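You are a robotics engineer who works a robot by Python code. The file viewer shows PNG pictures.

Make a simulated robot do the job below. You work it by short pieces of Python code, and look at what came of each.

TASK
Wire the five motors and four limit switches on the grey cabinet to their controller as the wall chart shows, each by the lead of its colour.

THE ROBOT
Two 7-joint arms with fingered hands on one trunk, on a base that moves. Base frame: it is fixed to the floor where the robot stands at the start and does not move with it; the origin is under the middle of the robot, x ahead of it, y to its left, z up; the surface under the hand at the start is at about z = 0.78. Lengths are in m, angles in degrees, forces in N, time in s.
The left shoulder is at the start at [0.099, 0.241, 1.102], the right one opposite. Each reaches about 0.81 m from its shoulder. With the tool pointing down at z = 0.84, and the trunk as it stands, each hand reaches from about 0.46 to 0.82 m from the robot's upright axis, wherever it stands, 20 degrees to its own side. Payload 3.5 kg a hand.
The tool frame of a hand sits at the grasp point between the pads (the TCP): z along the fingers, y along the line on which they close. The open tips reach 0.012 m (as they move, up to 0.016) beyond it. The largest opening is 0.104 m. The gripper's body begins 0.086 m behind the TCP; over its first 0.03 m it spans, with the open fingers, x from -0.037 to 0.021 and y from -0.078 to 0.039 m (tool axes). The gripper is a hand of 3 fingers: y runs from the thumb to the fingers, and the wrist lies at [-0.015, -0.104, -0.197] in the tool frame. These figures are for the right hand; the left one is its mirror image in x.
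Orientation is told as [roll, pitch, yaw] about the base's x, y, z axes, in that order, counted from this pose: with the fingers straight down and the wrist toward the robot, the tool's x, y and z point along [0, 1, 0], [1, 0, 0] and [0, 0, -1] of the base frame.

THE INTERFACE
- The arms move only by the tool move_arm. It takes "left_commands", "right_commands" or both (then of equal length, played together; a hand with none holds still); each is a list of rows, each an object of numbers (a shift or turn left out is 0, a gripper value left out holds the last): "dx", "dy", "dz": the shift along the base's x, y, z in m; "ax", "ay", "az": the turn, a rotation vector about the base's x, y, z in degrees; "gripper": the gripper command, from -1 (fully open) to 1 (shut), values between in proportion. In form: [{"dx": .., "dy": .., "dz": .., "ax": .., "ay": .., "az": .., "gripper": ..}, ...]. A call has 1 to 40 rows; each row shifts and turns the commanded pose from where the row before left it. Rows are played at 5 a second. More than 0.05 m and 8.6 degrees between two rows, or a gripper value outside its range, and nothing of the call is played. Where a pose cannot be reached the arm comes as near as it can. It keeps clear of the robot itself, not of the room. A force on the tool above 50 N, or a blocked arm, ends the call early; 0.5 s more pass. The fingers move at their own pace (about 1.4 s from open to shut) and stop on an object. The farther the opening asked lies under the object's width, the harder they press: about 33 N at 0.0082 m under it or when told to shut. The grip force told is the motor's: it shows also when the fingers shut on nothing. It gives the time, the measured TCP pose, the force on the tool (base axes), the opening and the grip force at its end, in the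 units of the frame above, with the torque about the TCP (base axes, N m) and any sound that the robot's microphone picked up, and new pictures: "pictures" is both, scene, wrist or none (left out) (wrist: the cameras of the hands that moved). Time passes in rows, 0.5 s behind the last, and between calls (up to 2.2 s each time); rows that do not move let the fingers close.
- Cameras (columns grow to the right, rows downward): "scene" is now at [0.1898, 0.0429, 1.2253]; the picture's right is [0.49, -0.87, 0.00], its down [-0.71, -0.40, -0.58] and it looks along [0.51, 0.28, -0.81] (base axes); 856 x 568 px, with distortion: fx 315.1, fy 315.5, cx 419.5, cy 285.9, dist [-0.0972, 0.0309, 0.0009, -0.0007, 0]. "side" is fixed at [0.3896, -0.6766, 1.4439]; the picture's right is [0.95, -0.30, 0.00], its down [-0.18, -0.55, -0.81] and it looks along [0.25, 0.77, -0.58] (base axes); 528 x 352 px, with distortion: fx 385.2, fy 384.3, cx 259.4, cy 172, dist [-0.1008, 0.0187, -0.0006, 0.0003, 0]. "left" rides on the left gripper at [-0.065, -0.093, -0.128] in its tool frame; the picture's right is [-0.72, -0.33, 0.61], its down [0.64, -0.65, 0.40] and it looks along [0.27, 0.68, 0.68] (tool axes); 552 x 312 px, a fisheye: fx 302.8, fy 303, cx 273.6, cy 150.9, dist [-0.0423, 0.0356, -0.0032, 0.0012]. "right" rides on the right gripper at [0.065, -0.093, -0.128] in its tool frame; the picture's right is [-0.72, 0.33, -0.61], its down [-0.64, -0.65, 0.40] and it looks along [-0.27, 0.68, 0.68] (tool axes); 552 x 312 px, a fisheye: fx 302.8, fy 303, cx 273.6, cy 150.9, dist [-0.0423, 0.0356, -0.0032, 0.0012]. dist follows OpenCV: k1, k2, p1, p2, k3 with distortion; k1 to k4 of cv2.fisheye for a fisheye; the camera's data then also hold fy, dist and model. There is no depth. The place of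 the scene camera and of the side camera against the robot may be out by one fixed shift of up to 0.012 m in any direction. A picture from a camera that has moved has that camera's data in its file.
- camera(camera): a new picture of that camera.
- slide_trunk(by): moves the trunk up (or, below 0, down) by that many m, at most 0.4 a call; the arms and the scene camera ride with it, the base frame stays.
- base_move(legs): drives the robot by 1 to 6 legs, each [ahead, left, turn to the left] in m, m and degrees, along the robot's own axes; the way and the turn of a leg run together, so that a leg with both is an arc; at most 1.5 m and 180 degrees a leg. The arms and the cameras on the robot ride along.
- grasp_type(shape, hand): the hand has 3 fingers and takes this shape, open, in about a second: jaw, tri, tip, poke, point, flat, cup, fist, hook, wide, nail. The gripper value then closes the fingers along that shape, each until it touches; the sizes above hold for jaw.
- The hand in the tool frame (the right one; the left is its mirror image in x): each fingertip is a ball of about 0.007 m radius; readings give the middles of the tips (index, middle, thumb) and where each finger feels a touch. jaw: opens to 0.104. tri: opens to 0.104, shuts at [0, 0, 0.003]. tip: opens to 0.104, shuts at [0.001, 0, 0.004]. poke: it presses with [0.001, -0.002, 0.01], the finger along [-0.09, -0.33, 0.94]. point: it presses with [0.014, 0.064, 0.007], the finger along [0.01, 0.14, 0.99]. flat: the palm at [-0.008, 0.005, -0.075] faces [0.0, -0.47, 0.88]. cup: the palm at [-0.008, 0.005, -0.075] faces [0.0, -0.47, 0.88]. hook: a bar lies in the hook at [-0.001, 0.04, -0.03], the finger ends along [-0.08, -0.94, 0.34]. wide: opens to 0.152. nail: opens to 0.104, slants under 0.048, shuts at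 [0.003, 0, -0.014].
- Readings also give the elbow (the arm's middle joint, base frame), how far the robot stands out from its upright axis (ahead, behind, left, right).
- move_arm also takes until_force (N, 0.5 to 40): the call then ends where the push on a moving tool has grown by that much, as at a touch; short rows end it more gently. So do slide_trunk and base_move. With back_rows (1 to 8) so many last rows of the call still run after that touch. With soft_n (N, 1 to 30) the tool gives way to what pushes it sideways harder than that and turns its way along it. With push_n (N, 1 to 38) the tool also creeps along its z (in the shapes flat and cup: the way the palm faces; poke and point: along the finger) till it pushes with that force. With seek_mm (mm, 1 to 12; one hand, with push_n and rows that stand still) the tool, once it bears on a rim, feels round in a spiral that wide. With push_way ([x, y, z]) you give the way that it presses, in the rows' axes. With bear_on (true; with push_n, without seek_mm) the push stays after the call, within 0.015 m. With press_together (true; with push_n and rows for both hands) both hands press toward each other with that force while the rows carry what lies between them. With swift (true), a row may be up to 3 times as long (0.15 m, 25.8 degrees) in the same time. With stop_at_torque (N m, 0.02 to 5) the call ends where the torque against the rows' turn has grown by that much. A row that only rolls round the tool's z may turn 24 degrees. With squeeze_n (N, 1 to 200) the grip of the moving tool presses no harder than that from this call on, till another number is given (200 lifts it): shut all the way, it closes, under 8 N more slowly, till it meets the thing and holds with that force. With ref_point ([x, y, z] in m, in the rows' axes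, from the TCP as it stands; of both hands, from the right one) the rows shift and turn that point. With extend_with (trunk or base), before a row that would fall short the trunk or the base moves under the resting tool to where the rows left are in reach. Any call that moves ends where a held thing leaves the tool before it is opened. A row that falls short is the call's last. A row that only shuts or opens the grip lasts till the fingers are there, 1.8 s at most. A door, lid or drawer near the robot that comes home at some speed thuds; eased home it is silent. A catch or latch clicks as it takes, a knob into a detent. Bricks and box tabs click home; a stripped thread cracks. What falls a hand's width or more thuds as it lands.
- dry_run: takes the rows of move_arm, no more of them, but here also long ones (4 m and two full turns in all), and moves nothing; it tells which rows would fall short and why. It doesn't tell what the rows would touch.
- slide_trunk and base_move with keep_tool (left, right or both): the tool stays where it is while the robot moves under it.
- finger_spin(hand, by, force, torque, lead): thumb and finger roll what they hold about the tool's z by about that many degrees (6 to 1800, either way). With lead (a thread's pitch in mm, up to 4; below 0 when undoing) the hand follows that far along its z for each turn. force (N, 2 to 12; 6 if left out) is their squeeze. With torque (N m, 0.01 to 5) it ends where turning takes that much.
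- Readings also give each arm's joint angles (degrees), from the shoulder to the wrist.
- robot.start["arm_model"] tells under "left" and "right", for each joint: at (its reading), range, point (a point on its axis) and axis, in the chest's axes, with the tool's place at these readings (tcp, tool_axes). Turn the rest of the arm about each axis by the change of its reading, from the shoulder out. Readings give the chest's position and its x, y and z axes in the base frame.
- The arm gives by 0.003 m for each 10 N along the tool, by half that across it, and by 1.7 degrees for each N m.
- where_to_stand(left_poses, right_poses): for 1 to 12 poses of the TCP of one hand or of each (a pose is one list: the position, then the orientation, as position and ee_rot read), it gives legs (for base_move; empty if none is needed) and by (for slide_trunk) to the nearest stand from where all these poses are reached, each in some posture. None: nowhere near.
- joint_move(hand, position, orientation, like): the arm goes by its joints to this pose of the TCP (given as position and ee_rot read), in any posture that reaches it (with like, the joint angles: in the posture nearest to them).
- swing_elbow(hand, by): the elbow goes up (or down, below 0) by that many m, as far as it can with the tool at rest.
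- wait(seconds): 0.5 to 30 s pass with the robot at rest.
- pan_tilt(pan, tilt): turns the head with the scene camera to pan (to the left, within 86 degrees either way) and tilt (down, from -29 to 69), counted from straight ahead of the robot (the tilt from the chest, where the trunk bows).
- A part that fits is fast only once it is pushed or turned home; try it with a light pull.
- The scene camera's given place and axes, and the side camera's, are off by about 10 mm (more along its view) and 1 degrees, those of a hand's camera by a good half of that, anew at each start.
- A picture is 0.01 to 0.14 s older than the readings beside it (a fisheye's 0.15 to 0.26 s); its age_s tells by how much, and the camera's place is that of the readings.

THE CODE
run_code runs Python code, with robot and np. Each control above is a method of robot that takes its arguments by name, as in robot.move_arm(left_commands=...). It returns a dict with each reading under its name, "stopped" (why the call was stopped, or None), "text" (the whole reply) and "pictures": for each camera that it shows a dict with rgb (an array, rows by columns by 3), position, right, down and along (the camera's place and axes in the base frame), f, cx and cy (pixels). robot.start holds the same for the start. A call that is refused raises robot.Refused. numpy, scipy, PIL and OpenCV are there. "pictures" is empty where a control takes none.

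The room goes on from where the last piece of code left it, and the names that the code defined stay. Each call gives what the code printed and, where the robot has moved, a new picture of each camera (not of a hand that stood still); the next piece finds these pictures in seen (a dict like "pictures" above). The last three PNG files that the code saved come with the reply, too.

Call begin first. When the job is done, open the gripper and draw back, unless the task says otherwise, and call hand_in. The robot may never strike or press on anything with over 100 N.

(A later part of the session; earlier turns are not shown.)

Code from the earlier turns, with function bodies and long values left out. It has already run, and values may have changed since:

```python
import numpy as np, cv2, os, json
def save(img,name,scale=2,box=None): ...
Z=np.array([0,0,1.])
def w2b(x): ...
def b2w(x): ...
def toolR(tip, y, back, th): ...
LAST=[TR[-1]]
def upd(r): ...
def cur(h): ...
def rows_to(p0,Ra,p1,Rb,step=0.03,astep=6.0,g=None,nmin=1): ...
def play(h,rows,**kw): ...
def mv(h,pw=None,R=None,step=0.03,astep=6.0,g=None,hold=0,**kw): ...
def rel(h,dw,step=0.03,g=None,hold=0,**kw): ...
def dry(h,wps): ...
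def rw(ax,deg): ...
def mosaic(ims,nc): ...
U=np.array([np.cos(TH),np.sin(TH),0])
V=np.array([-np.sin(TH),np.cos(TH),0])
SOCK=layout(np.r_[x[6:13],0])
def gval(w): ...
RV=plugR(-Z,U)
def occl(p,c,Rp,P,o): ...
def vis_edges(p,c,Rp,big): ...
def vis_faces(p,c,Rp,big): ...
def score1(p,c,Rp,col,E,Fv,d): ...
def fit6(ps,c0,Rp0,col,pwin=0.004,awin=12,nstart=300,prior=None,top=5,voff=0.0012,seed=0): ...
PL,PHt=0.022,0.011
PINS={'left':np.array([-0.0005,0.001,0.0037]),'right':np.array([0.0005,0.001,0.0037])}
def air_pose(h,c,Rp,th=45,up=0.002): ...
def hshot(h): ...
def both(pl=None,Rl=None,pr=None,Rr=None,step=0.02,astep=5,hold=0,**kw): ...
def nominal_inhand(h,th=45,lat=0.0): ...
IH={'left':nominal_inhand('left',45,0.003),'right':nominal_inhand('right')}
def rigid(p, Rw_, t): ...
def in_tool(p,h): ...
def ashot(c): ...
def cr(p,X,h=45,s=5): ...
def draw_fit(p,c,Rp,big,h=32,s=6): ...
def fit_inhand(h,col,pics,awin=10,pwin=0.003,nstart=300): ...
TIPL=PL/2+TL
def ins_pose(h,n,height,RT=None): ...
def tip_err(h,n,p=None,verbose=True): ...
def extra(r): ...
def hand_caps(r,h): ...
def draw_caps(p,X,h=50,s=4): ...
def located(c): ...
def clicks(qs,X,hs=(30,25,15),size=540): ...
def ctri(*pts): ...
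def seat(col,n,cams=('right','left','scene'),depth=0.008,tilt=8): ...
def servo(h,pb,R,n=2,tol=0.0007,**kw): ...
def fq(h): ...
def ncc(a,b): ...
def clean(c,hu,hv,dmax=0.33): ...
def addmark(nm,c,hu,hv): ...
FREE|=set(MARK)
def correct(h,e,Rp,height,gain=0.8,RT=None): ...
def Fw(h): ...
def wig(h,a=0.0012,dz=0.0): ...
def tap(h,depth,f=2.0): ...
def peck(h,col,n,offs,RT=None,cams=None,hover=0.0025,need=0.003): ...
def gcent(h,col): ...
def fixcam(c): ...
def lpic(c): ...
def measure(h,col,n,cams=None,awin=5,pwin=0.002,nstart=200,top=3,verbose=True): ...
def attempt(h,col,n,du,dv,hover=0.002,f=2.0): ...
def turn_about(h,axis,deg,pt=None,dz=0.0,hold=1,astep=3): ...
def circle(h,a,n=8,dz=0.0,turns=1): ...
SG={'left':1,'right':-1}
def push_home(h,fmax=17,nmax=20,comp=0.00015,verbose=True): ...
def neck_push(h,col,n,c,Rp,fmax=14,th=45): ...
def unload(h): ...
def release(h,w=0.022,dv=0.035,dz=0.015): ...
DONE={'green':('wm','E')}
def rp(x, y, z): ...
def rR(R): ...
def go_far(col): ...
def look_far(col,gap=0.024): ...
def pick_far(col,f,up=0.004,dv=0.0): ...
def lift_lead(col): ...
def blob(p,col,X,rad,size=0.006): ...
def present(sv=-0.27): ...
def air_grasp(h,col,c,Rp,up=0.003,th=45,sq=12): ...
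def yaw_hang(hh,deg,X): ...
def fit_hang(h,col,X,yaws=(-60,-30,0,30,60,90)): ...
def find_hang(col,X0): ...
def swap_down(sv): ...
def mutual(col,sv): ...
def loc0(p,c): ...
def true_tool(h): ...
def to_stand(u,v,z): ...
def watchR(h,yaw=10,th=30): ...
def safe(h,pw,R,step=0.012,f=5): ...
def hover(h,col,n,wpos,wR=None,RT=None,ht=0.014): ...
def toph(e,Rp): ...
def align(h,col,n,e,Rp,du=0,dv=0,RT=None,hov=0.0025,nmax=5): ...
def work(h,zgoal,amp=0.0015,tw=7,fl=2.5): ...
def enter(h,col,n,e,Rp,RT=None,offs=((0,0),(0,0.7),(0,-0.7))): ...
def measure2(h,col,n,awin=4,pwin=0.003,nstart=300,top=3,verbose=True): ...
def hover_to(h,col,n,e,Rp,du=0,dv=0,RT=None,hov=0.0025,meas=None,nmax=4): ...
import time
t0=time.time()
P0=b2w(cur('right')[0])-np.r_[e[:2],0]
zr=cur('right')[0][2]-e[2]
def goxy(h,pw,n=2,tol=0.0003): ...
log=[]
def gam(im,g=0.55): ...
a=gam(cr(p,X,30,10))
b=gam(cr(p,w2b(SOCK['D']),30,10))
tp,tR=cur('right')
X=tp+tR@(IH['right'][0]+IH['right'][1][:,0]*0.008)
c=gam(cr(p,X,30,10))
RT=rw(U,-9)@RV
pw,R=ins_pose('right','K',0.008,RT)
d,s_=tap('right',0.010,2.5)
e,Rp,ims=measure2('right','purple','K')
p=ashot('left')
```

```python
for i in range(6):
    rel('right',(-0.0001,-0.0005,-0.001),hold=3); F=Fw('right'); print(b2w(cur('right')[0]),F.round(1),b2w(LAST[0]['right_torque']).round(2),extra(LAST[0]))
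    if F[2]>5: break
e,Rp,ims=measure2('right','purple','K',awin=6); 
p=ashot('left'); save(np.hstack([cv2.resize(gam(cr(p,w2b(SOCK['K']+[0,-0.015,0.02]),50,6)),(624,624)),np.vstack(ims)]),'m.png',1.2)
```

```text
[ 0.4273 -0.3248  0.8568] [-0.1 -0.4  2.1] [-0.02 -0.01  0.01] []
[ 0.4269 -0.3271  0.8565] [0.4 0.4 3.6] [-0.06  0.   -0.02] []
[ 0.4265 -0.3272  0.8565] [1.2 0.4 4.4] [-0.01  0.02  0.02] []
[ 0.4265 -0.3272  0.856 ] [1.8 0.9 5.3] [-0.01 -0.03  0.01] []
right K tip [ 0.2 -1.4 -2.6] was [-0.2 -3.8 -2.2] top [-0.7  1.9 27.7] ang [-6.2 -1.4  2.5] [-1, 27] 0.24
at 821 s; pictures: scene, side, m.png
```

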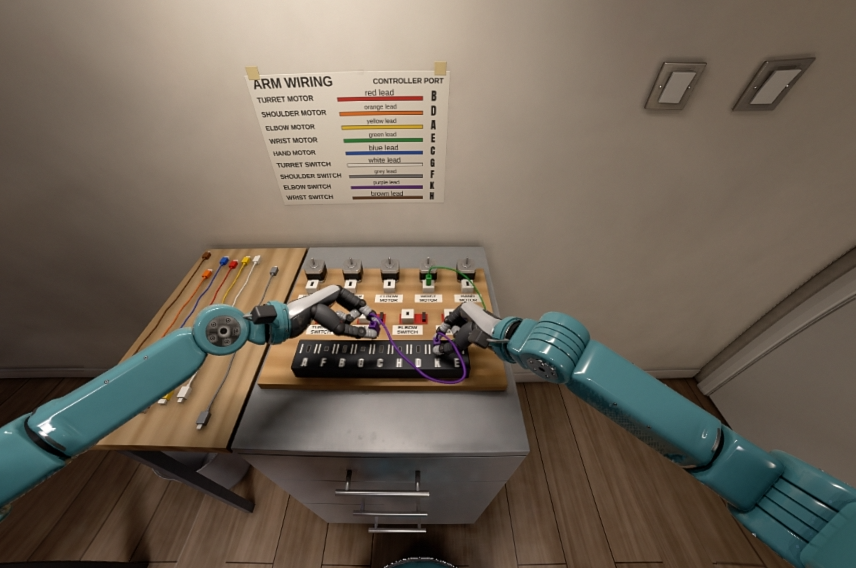

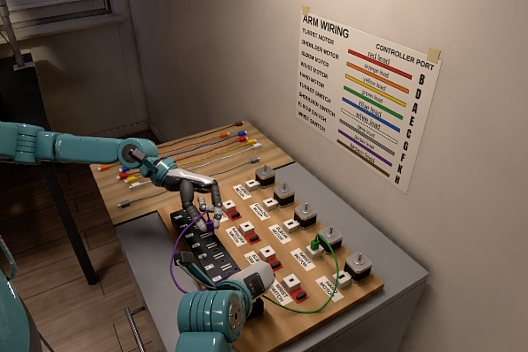

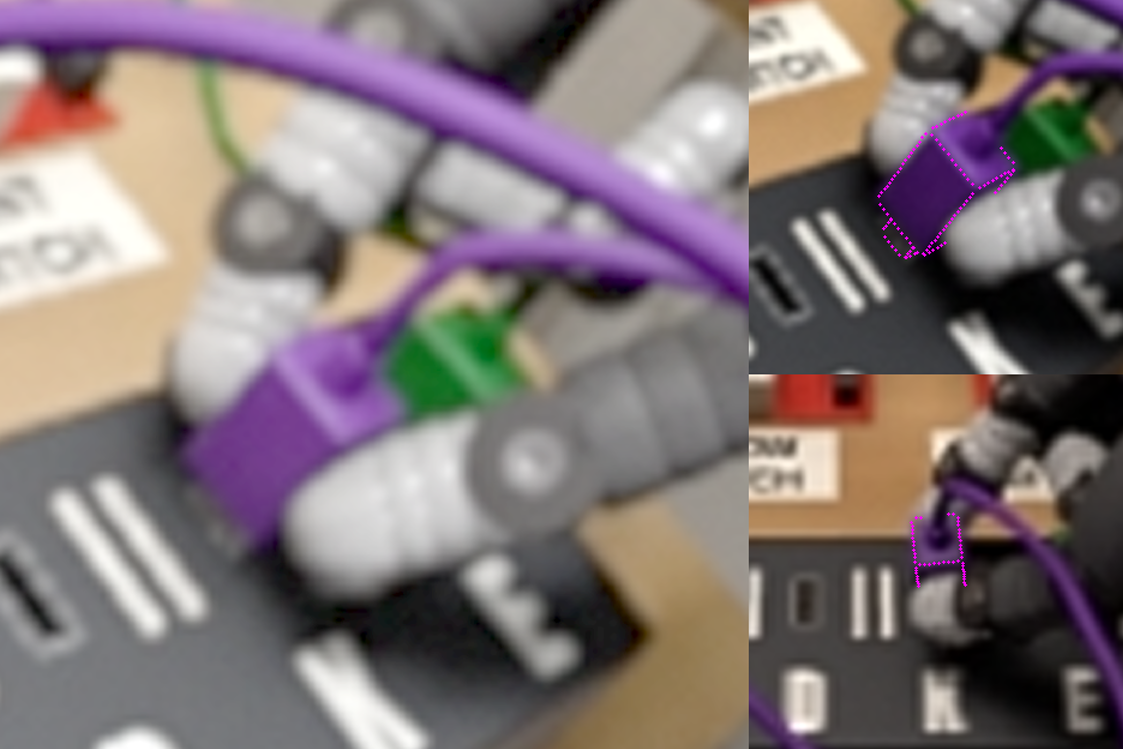

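```python
rel('right',(0.001,-0.001,0),hold=3); fq('right')
work('right',cur('right')[0][2]-0.0025,amp=0.002,fl=3.5)
fq('right'); print(b2w(LAST[0]['right_torque']).round(2))
e,Rp,ims=measure2('right','purple','K',awin=6); 
p=ashot('left'); save(np.hstack([cv2.resize(gam(cr(p,w2b(SOCK['K']+[0,-0.015,0.02]),50,6)),(624,624)),np.vstack(ims)]),'m.png',1.2)
```

```text
[ 0.4272 -0.3272  0.856 ] F [-0.7  0.3  4.4] gap 0.0083 grip 11.8 x 0.0014 0.0004 
work [('t-', np.float64(855.1), 4.0), ('t+', np.float64(854.8), 4.1), ('t0', np.float64(855.0), 4.8), ('c', np.float64(854.8), 4.3), ('t+2', np.float64(854.8), 3.8), ('t-2', np.float64(856.1), 4.1), ('t0b', np.float64(855.8), 4.5), ('c', np.float64(854.0), 3.0)]
[ 0.4274 -0.3287  0.854 ] F [-0.3 -0.3  3. ] gap 0.0083 grip 12.0 x 0.0011 0.0004 
[0.02 0.03 0.01]
right K tip [ 1.2 -1.2 -3.4] was [ 0.7 -2.5 -4.7] top [ 0.2  0.3 27. ] ang [-2.8 -1.8  2.7] [-1, 27] 0.175
at 836 s; pictures: scene, side, m.png
```

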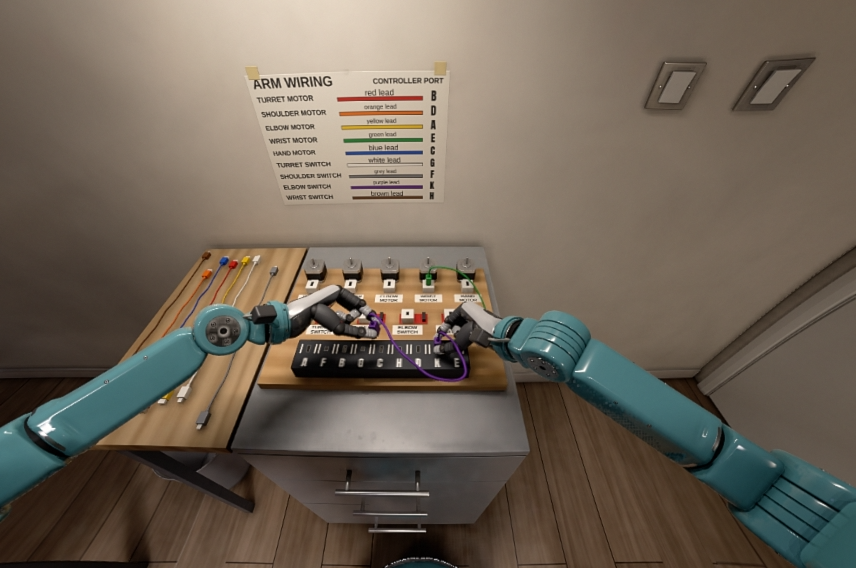

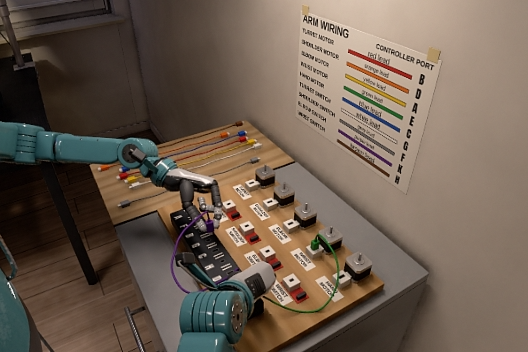

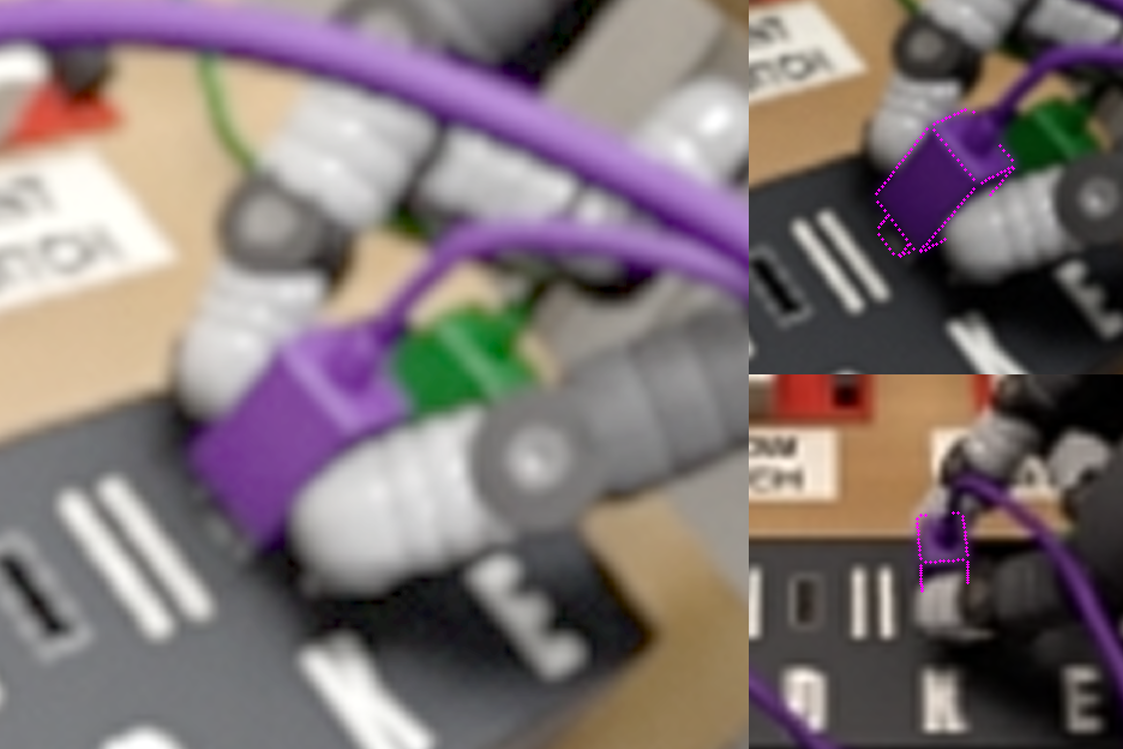

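```python
def pivot(h,deg):
    tp,tR=cur(h); pin=tR@PINS[h]; D=rw(U,SG[h]*deg)
    return play(h,rows_to(np.zeros(3),np.eye(3),pin-D@pin,D,0.004,2.5)+[{'dx':0.}]*3)
print(SG)
pivot('right',10); fq('right'); print(LAST[0]['right_ee_rot'])
e,Rp,ims=measure2('right','purple','K',awin=12); 
p=ashot('left'); save(np.hstack([cv2.resize(gam(cr(p,w2b(SOCK['K']+[0,-0.015,0.02]),50,6)),(624,624)),np.vstack(ims)]),'m.png',1.2)
```

```text
{'left': 1, 'right': -1}
[ 0.4268 -0.3262  0.855 ] F [0.8 1.8 2.6] gap 0.0083 grip 11.7 x 0.0013 0.0004 
[30.5, 0.0, 10.6]
right K tip [ 1.1 -2.4 -3.6] was [ 1.2 -2.8 -1.7] top [-0.3  2.1 26.5] ang [-8.5 -2.6  2.3] [-1, 27] 0.183
at 838 s; pictures: scene, right, side, m.png
```

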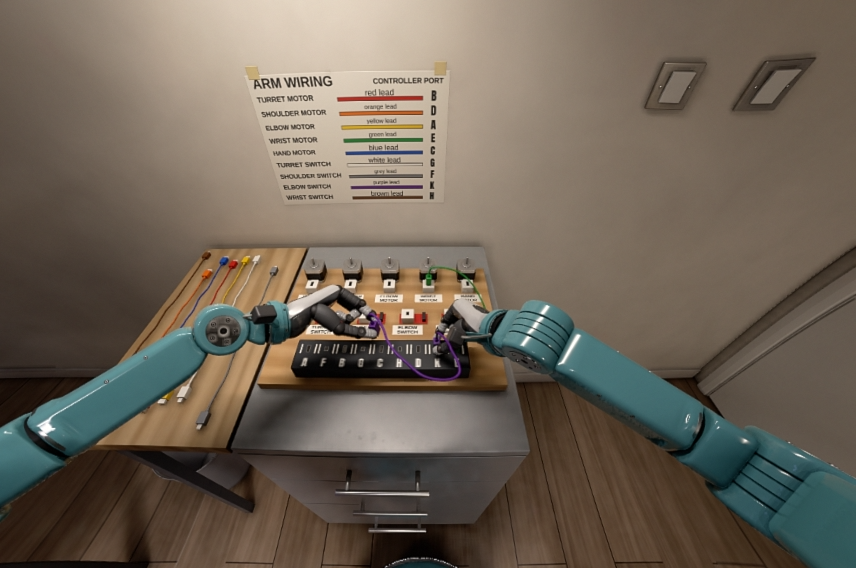

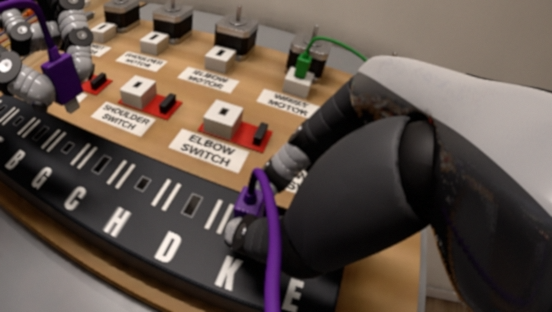

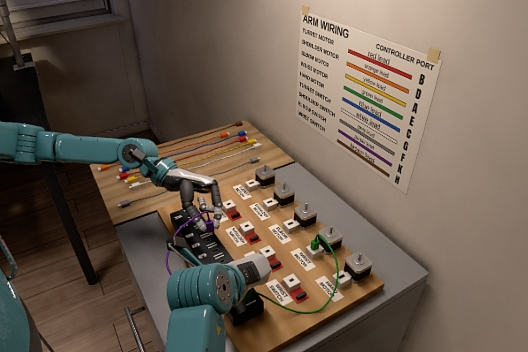

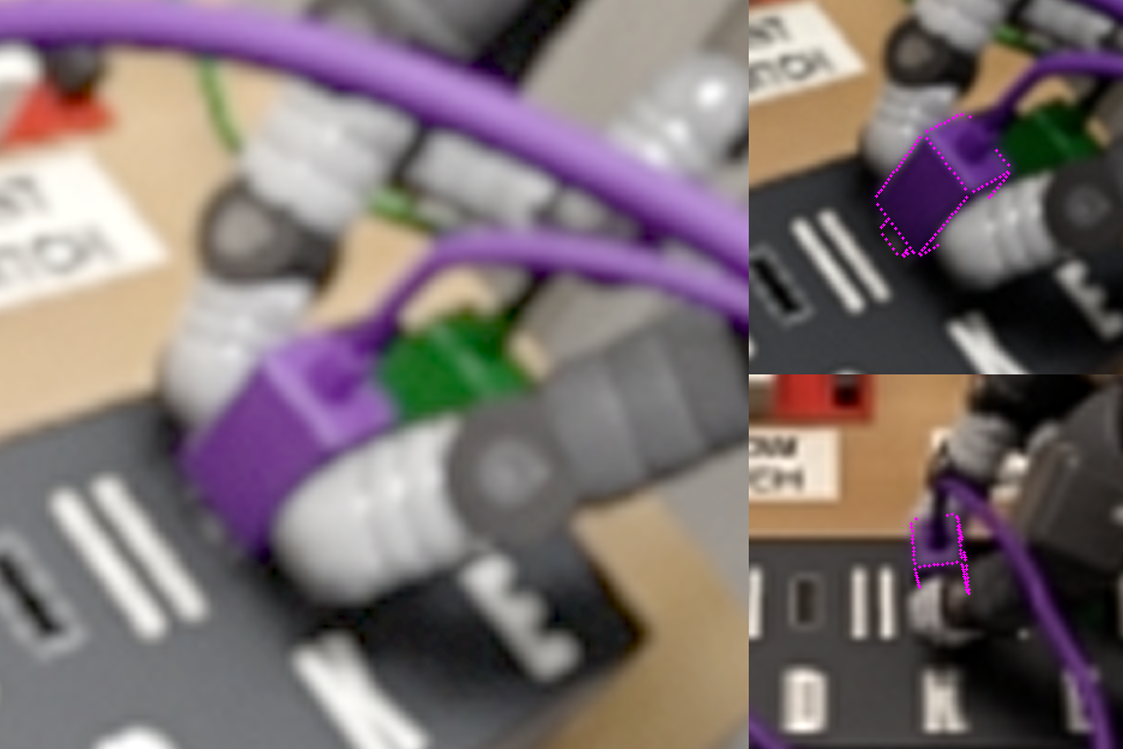

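```python
rel('right',(0.0003,-0.0035,0),step=0.001,hold=3); fq('right')
circle('right',0.0015); fq('right')
rel('right',(0,0.001,0),hold=2)
sn=push_home('right',fmax=12); print(sn)
e,Rp,ims=measure2('right','purple','K',awin=10); 
p=ashot('left'); save(np.hstack([cv2.resize(gam(cr(p,w2b(SOCK['K']+[0,-0.015,0.02]),50,6)),(624,624)),np.vstack(ims)]),'m.png',1.2)
```

```text
[ 0.4271 -0.3294  0.8558] F [-0.1  2.9  2.4] gap 0.0083 grip 11.9 x 0.0013 0.0008 
[ 0.4285 -0.3293  0.8553] F [-1.1  2.4  3.4] gap 0.0083 grip 12.4 x 0.0013 0.0008 
push [3.1, 6.2, 6.7, 8.3, 9.4, 9.7, 11.0, 9.7, 9.7, ['heard: snap']]
[ 0.4275 -0.3301  0.8488] F [-0.2  2.3  9.7] gap 0.0083 grip 12.2 x 0.0025 0.002 ['heard: snap']
True
right K tip [ 2.3 -1.6 -8.6] was [  2.2  -5.2 -10.4] top [ 1.5 -0.8 21.9] ang [-1.3 -1.7 -1.6] [8, 27] 0.126
at 851 s; pictures: scene, right, side, m.png
```

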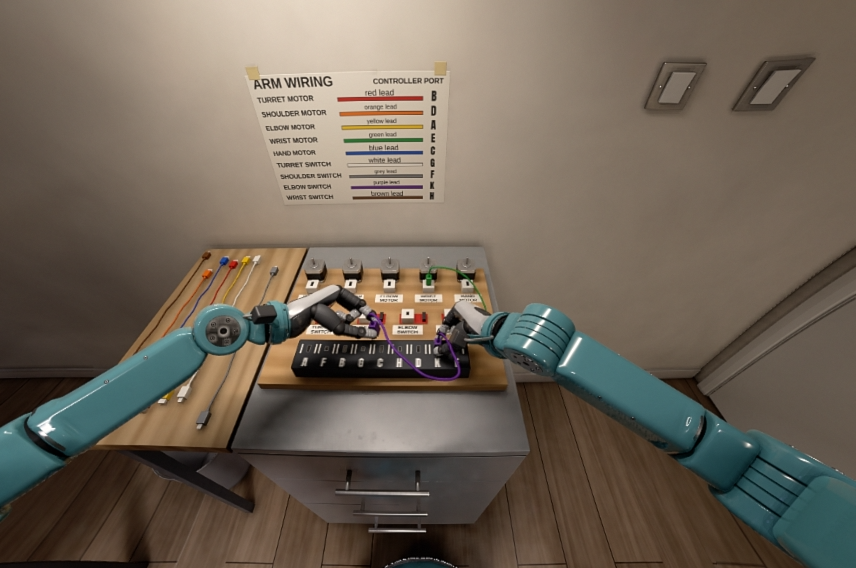

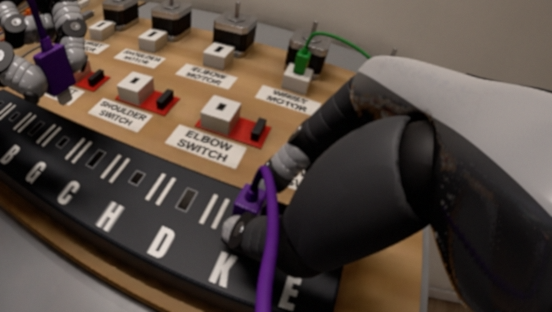

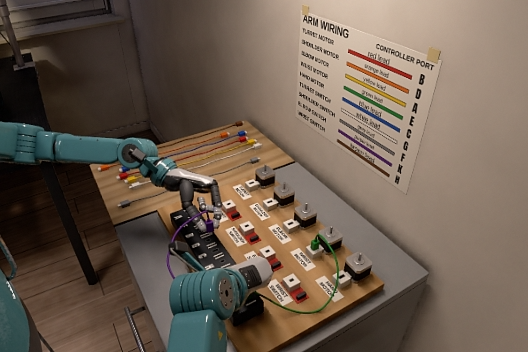

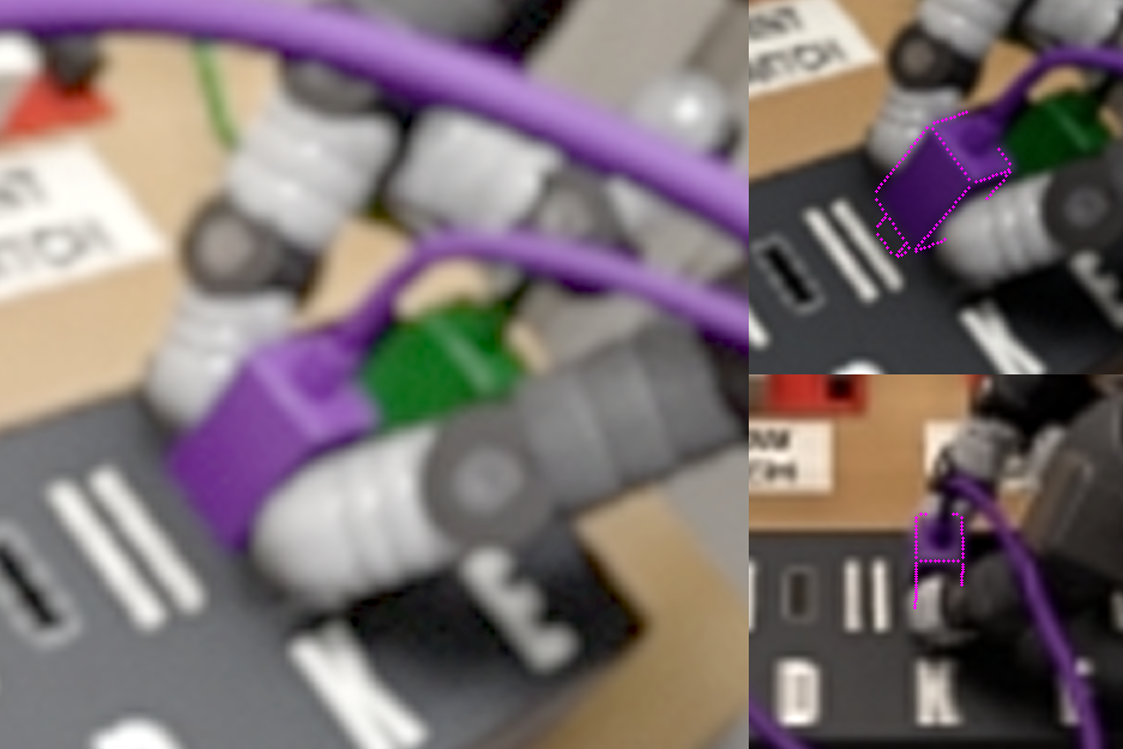

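```python
FREE.discard('K'); print(DONE)
unload('right'); play('right',[{'gripper':gval(0.022)},{'dx':0.}])
r=rel('right',(0,-0.015,0.022),step=0.005,until_force=4); print(extra(r)); fq('right')
r=rel('right',(0,-0.04,0.02),step=0.008,until_force=4); print(extra(r)); fq('right')
c,Rp,ims=seat('purple','K'); save(mosaic(ims,3),'m.png',1)
```

```text
{'green': ('wm', 'E')}
[]
[ 0.4277 -0.3462  0.8725] F [0.1 0.1 0.3] gap 0.0233 grip 0.2 x 0.0009 0.0 
[]
[ 0.4285 -0.3854  0.8918] F [ 0.3  0.7 -0.2] gap 0.0233 grip 0.1 x 0.0009 0.0 
purple K top mm [ 0.6 -0.8 21.8] ang [ 2.2 -0.9  3.1] score [0.213, 0.213, 0.209]
at 859 s; pictures: scene, right, side, m.png
```

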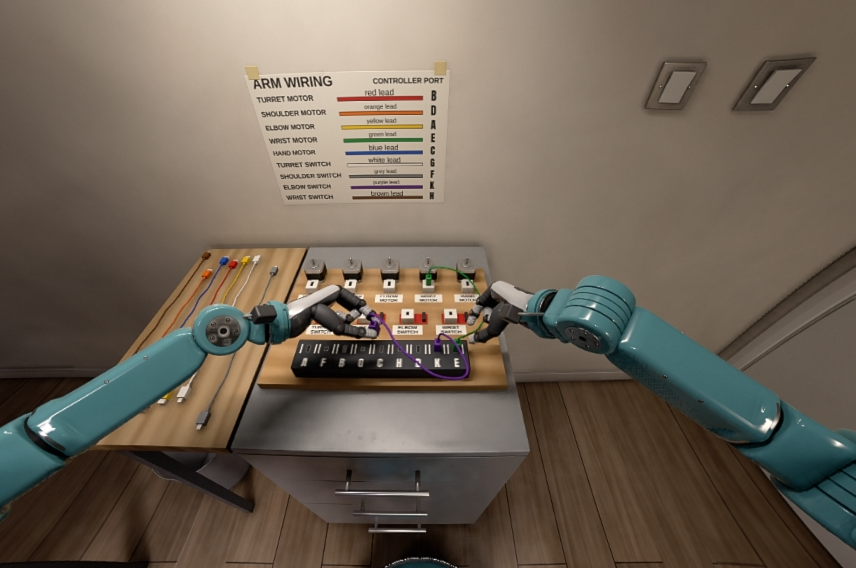

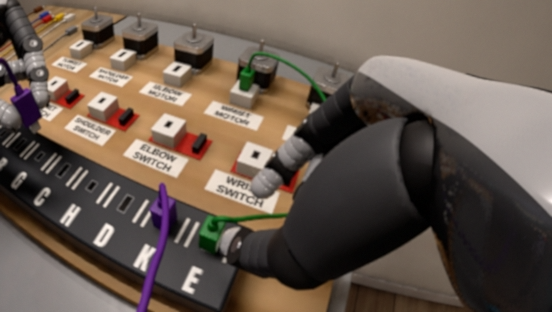

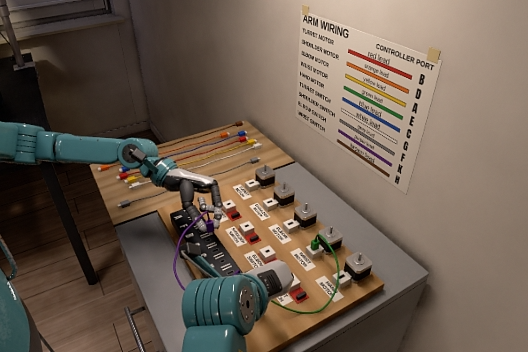

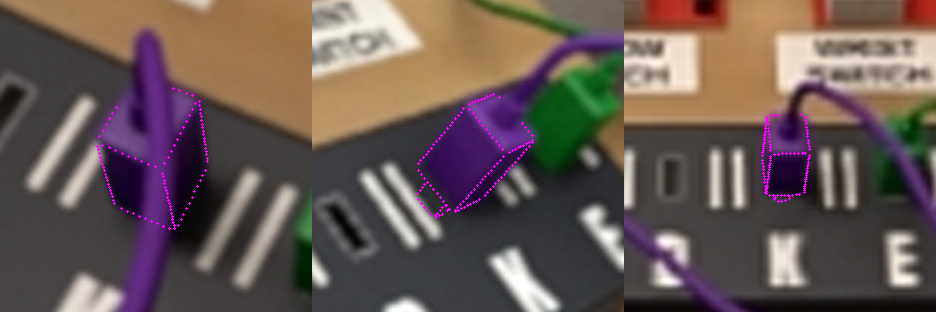

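```python
rel('right',(0,0,0.02),step=0.01)
out=hover('left','purple','es',(0.52,-0.385,0.905))
if out: e,Rp,ims=out; save(mosaic(ims,3),'m.png',1)
print(IH['left'][0]*1e3, LAST[0]['left_ee_rot'])
```

```text
fix right 10 [-0.4 -1.4  0.9]
left es tip [-0.6  1.8 15. ] was [-0.4 -0.  13.2] top [-1.3  1.  45.5] ang [ 1.6 -1.2 -0.7] [6, -1, 32] 0.09
elbows 0.9789 0.9983
[-1.1842 -1.0984  1.7533] [-46.4, -3.4, 13.2]
at 872 s; pictures: scene, right, left, side, m.png
```

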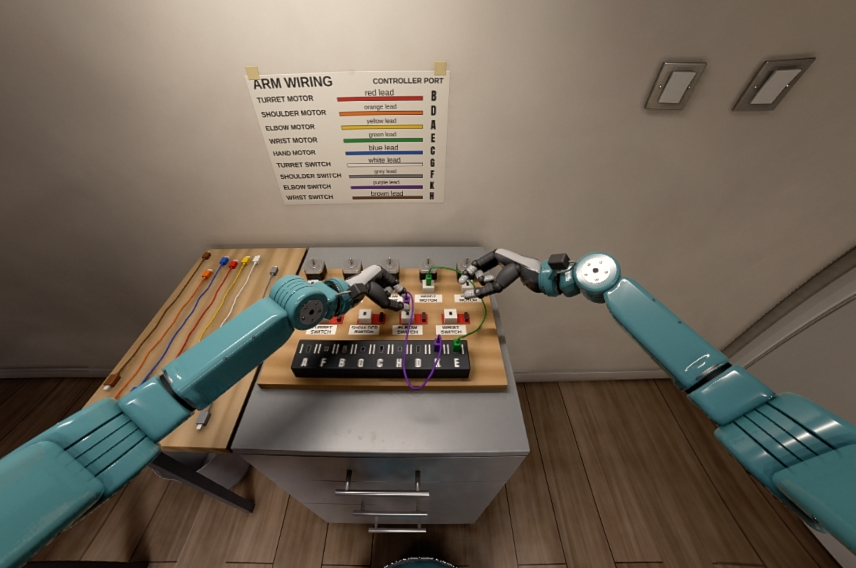

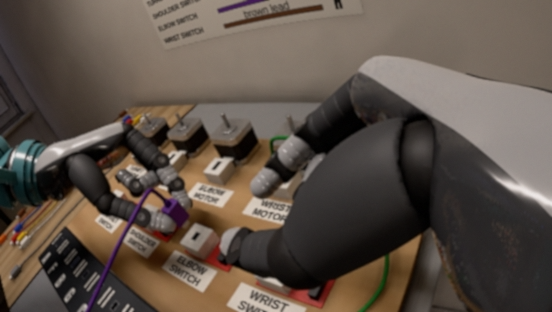

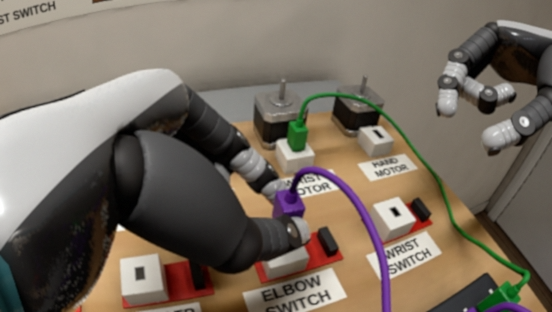

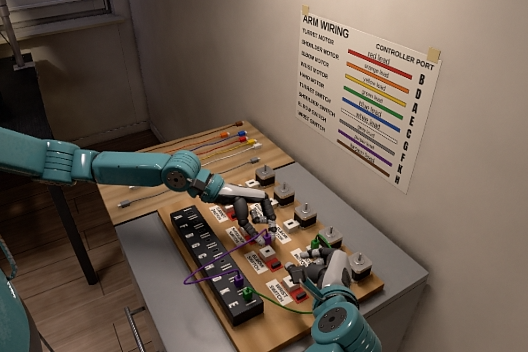

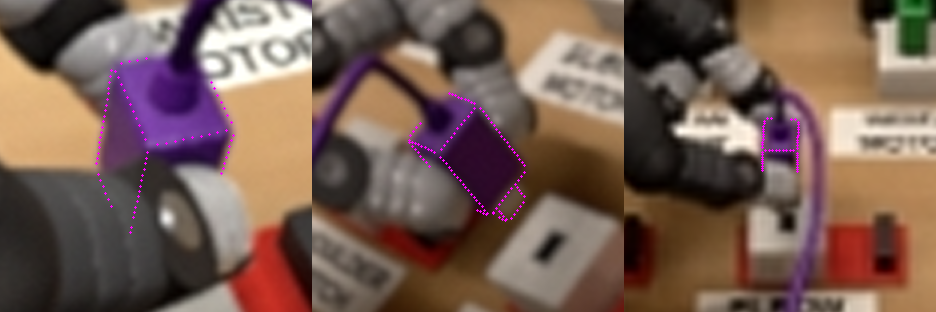

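```python
t0=time.time()
ok,e,Rp,ims=enter('left','purple','es',e,Rp)
print(ok,time.time()-t0); save(mosaic(ims,3),'m.png',1); fq('left')
```

```text
left es tip [0.3 1.4 4.1] was [0.8 1.7 5.3] top [-1.5  0.2 34.5] ang [ 2.3 -3.3 -2.9] [5, -1, 29] 0.136
left es tip [-1.4  0.7  2.5] was [-1.4  0.7  2.5] top [-1.3 -0.4 32.9] ang [ 2.   0.3 -1.1] [5, -1, 31] 0.101
left es tip [ 0.9 -0.3  2.1] was [-0.9 -1.2  2.6] top [ 0.6 -1.4 32.6] ang [ 2.1 -0.6 -0.6] [5, -1, 31] 0.108
left es tip [0.8 0.3 3. ] was [1.  1.5 2.4] top [ 0.6 -0.5 33.4] ang [ 1.5 -0.4 -0.5] [5, -1, 31] 0.082
left es tip [-0.   0.6  2.2] was [0.3 0.7 3.5] top [-0.4 -0.5 32.7] ang [ 2.1 -0.6 -1. ] [6, -1, 31] 0.115
left es tip [ 0.2  0.2 -1.6] was [-1.5  0.2 -3.1] top [-0.7 -0.7 28.9] ang [ 1.7 -1.8 -0.4] [7, -1, 29] 0.067
tap went 4.1, top by readings 28.6, by sight 28.9 [-0.4  0.4  1.2]
work [('t-', np.float64(838.6), 2.7), ('t+', np.float64(838.8), 2.5), ('t0', np.float64(838.6), 2.3), ('c', np.float64(837.5), 2.4)]
left es tip [ 0.3 -0.6 -2.9] was [ 1.6  0.4 -4.7] top [-0.7 -1.1 27.6] ang [ 1.  -1.8 -1.3] [7, -1, 31] 0.058
left es tip [ 2.  -0.4  2. ] was [2.1 1.3 2.9] top [ 0.5 -0.9 32.4] ang [ 1.1 -2.7 -1.4] [6, -1, 31] 0.053
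left es tip [-0.7  0.5  1.5] was [ 0.  -1.5  1.4] top [-1.3 -0.  32. ] ang [ 1.  -1.1 -0.7] [8, -1, 32] 0.107
left es tip [-0.1  1.   2.3] was [0.9 0.6 3.1] top [-0.4  0.7 32.8] ang [ 0.6 -0.5 -1.7] [6, -1, 31] 0.148
left es tip [-1.1  0.7 -1.6] was [-1.6  1.5 -2.3] top [-1.1  0.5 28.9] ang [ 0.5  0.1 -2.1] [8, -1, 31] 0.046
tap went 4.8, top by readings 28.0, by sight 28.9 [1.5 0.4 2.2]
work []
left es tip [-2.6 -0.8 -1.3] was [-0.8 -1.1 -4.9] top [-1.  -1.4 29.1] ang [ 1.1  3.1 -2.1] [7, -1, 31] 0.052
left es tip [-2.1 -1.6  3.4] was [-2.6  0.8  3.5] top [-1.9 -2.1 33.9] ang [ 0.9  0.3 -5. ] [7, -1, 31] 0.144
left es tip [0.  0.2 2.8] was [ 1.1 -1.7  3.7] top [ 0.2 -0.2 33.3] ang [ 0.7  0.4 -2.3] [6, -1, 31] 0.178
left es tip [ 0.1 -0.3  2.5] was [-1.  -2.8  3.1] top [ 0.3 -1.5 33. ] ang [ 2.2  0.3 -2.7] [6, -1, 29] 0.191
left es tip [-0.7 -1.2 -0.5] was [-0.6  4.1 -2.7] top [-0.1 -0.7 30. ] ang [-0.9  1.1 -1.1] [6, -1, 30] 0.063
tap went 3.9, top by readings 29.1, by sight 30.0 [ 0.8 -0.1  0.9]
work [('t-', np.float64(836.2), 3.7), ('t+', np.float64(835.3), 4.1), ('t0', np.float64(834.5), 3.5), ('c', np.float64(834.5), 2.2), ('t+2', np.float64(834.4), 4.5), ('t-2', np.float64(832.7), 3.9), ('t0b', np.float64(834.4), 2.8), ('c', np.float64(834.4), 3.0)]
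left es tip [ 1.5 -1.7 -1.7] was [-1.2 -3.3 -1.5] top [-0.5 -2.3 28.7] ang [ 1.1 -3.6  0.1] [6, -1, 28] 0.134
left es tip [-0.1 -0.9  3.8] was [ 0.2 -1.9  5. ] top [-0.6 -2.2 34.3] ang [ 2.5 -1.   0.1] [6, -1, 29] 0.154
False 417.5481131076813
[ 0.5277 -0.2634  0.8409] F [0.5 0.1 0.1] gap 0.0077 grip 11.6 x -0.0009 -0.0012
at 928 s; pictures: scene, left, side, m.png
```

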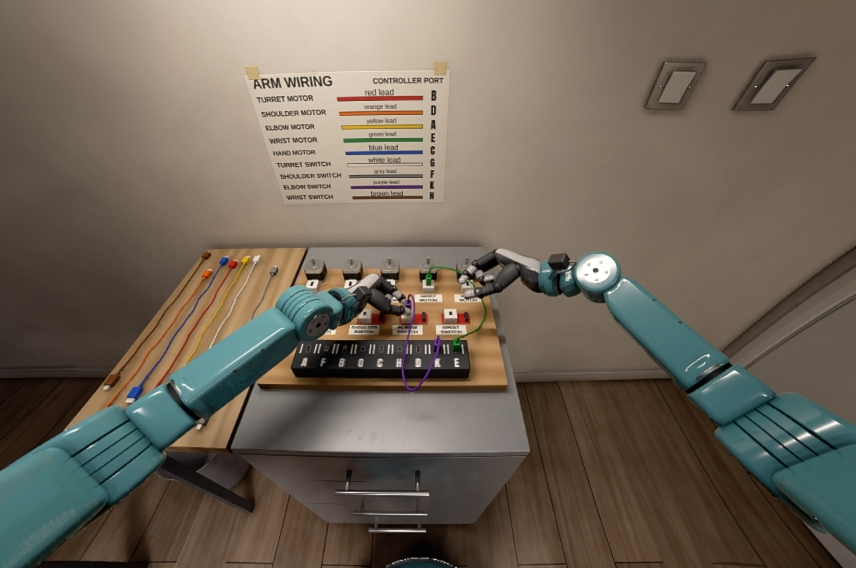

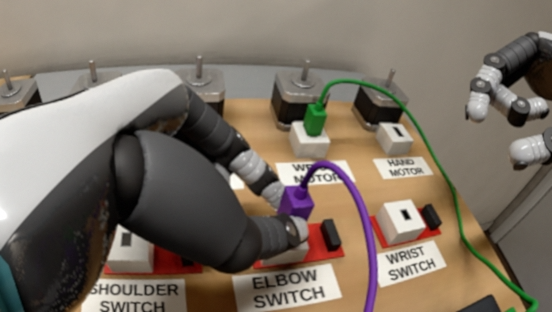

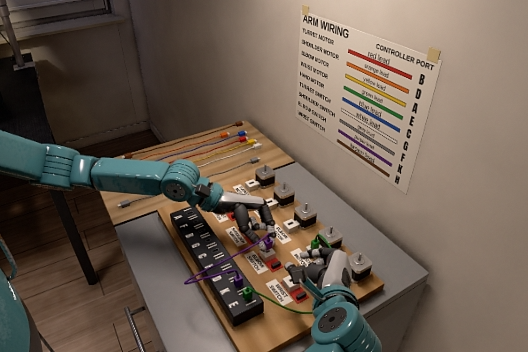

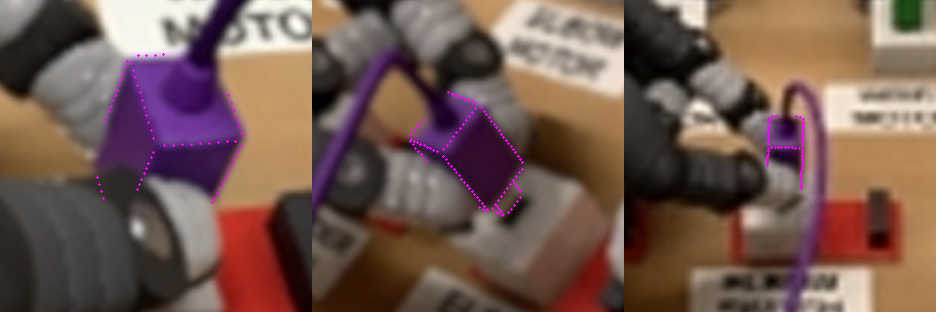

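```python
def pinch_from_tip(h):
    c,Rq=IH[h]; t=Rq[:,0]; return float(((c+t*TIPL)-PINS[h])@t)*1e3
print(pinch_from_tip('left'),IH['left'][0]*1e3,LAST[0]['left_ee_rot'],LAST[0]['left_touch'])
rel('left',(0.0002,0.001,0),hold=2)
d,s_=tap('left',0.010,2.5); print(d,s_); fq('left')
r=robot.move_arm(left_commands=[{'dx':0.}]*8,push_n=6,soft_n=1,push_way=[0,0,-1]); upd(r); fq('left'); print(LAST[0]['left_ee_rot'],LAST[0]['left_touch'])
e,Rp,ims=measure('left','purple','es',pwin=0.004); save(mosaic(ims,3),'m.png',1.5); print(pinch_from_tip('left'))
```

```text
14.625636473681352 [-6.0413 -1.8153  3.0547] [-49.6, 1.1, 20.2] [[-0.0011, 0.0045, 0.0032], None, [-0.0014, -0.0114, 0.003]]
0.006199999999999983 True
[ 0.5287 -0.2634  0.8344] F [ 0.7 -0.9  0.6] gap 0.0081 grip 11.4 x -0.0009 -0.0012 ["stopped in row 9 (left hand): the force on the tool changed by as much as was asked; the commanded pose now lies on the row's line, as far along as the tool got"]
[ 0.5293 -0.2639  0.8332] F [0.6 0.5 4.3] gap 0.0083 grip 12.4 x -0.0009 -0.0012 
[-49.9, 1.0, 20.1] [[-0.0009, 0.0041, 0.0029], None, [-0.0013, -0.0112, 0.0035]]
left es tip [ 1.9 -0.7 -2. ] was [ 1.8 -0.5 -4.8] top [ 0.8 -0.9 28.5] ang [ 0.2 -2.2  0.2] [6, -1, 30] 0.115
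11.920302355039953
at 932 s; pictures: scene, left, side, m.png
```

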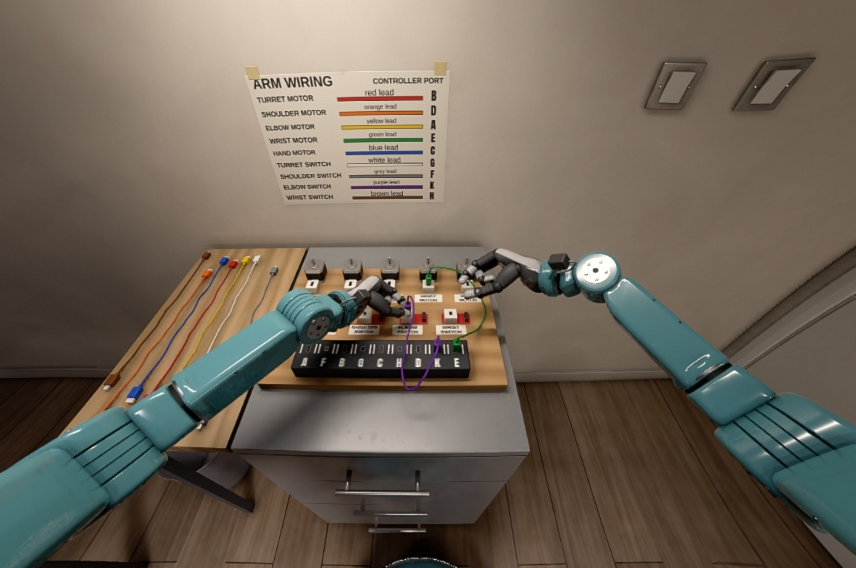

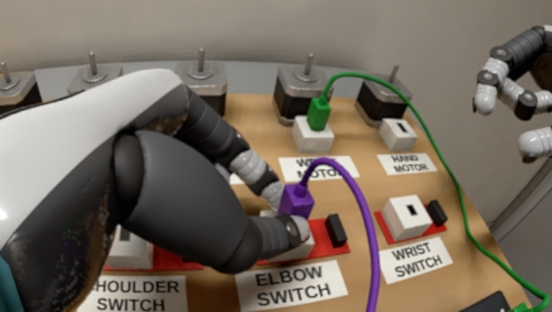

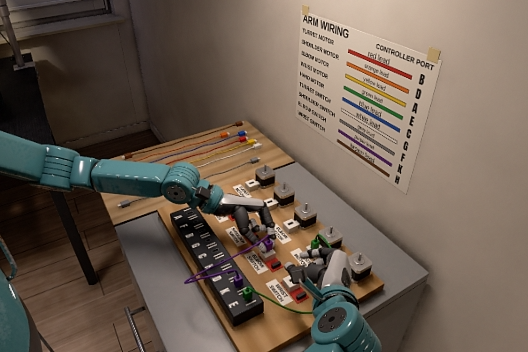

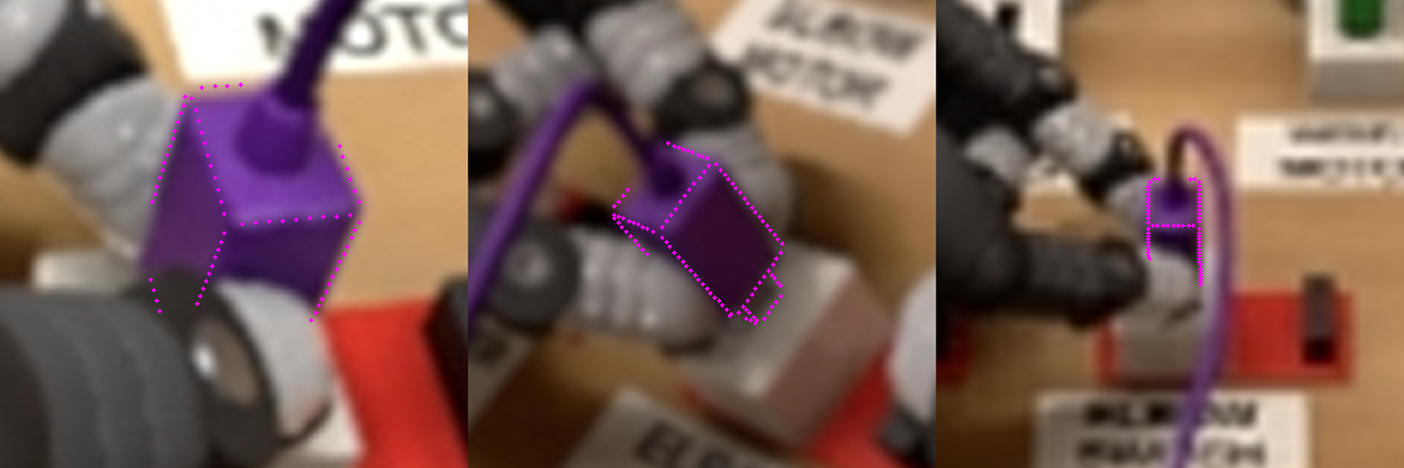

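```python
rel('left',(0,0,0.0007),hold=2); fq('left')
def neck_on(h,n,c,Rp,th=45,dv0=0.02):
    top=c-Rp[:,0]*PL/2; Rn=toolR(-Z,U,SG[h]*V,th); neck=top-Rp[:,0]*0.006
    pn=neck+0.0075*Z-Rn@PINS[h]-0.0005*SG[h]*V
    play(h,[{'gripper':gval(0.016)}],squeeze_n=8)
    mv(h,b2w(pn)+[0,SG[h]*dv0,0.006],Rn,step=0.012,hold=2)
    return pn,Rn,neck
c=w2b(SOCK['es']+e)-Rp[:,0]*TIPL
Rn=toolR(-Z,U,-V,45); print(dry('right',[(b2w(c)+[0,-0.03,0.03],Rn),(b2w(c)+[0,0,0.02],Rn)])['text'])
pn,Rn,neck=neck_on('right','es',c,Rp,dv0=0.03); fq('right'); fq('left')
p=ashot('right'); q=ashot('left'); save(mosaic([gam(cr(p,neck,50,6),0.8),gam(cr(q,neck,50,6),0.8)],2),'m.png',1)
```

```text
[ 0.5295 -0.2639  0.8333] F [0.3 0.7 3.6] gap 0.0083 grip 12.4 x -0.0009 -0.0012 
every row is in reach
right fingertips at the last pose, as now bent (base frame): [[0.593, -0.134, 0.857], [0.582, -0.181, 0.886], [0.556, -0.144, 0.857]]
[ 0.5247 -0.3004  0.8721] F [ 0.2 -0.2  0.1] gap 0.0169 grip 0.1 x 0.0004 -0.0006 
[ 0.5294 -0.2638  0.8333] F [0.9 0.3 3.8] gap 0.0083 grip 11.8 x -0.0009 -0.0012
at 937 s; pictures: scene, right, side, m.png
```

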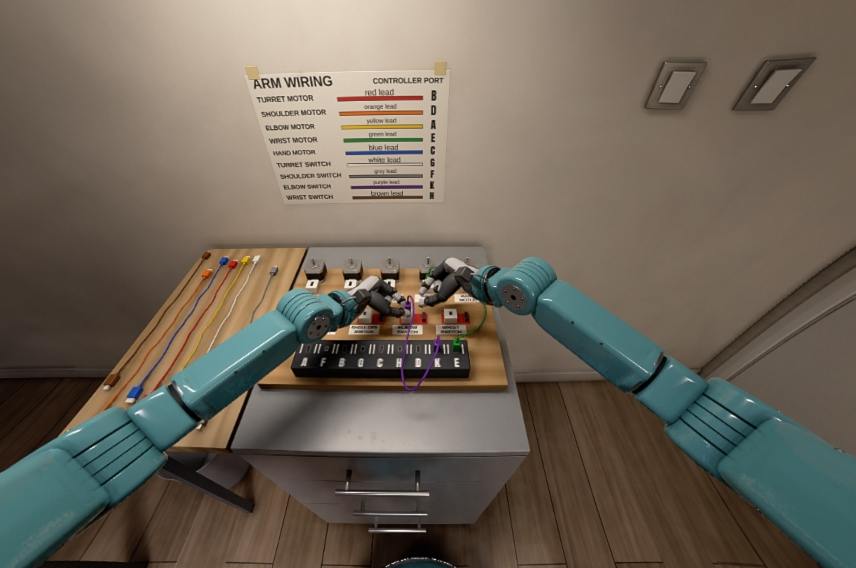

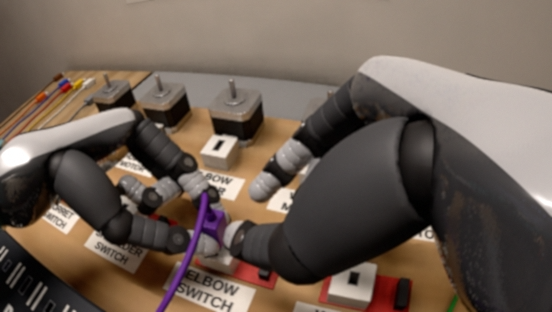

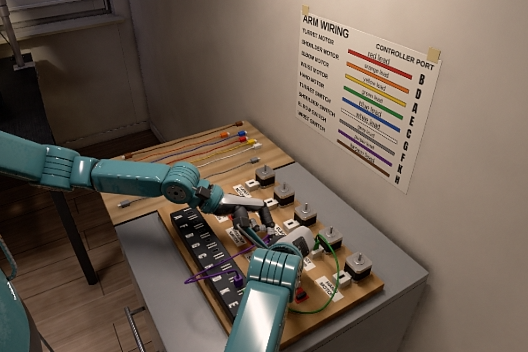

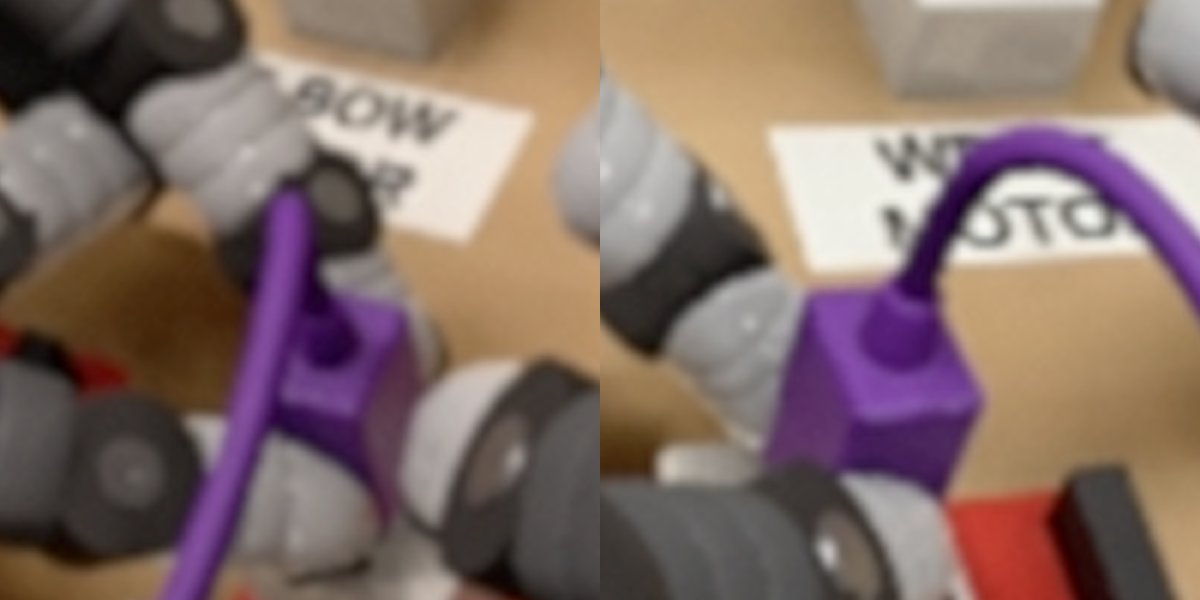

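```python
servo('right',pn,Rn,2); fq('right'); fq('left')
p=ashot('right'); q=ashot('left'); s=ashot('scene'); save(mosaic([gam(cr(p,neck,50,6),0.8),gam(cr(q,neck,50,6),0.8),gam(cr(s,neck,25,12),0.8)],3),'m.png',1)
```

```text
[ 0.5264 -0.273   0.865 ] F [-0.1 -0.2  0.1] gap 0.0169 grip 0.0 x 0.0004 -0.0006 
[ 0.5294 -0.2638  0.8332] F [0.6 0.4 3.5] gap 0.0083 grip 12.0 x -0.0009 -0.0012
at 939 s; pictures: scene, right, side, m.png
```

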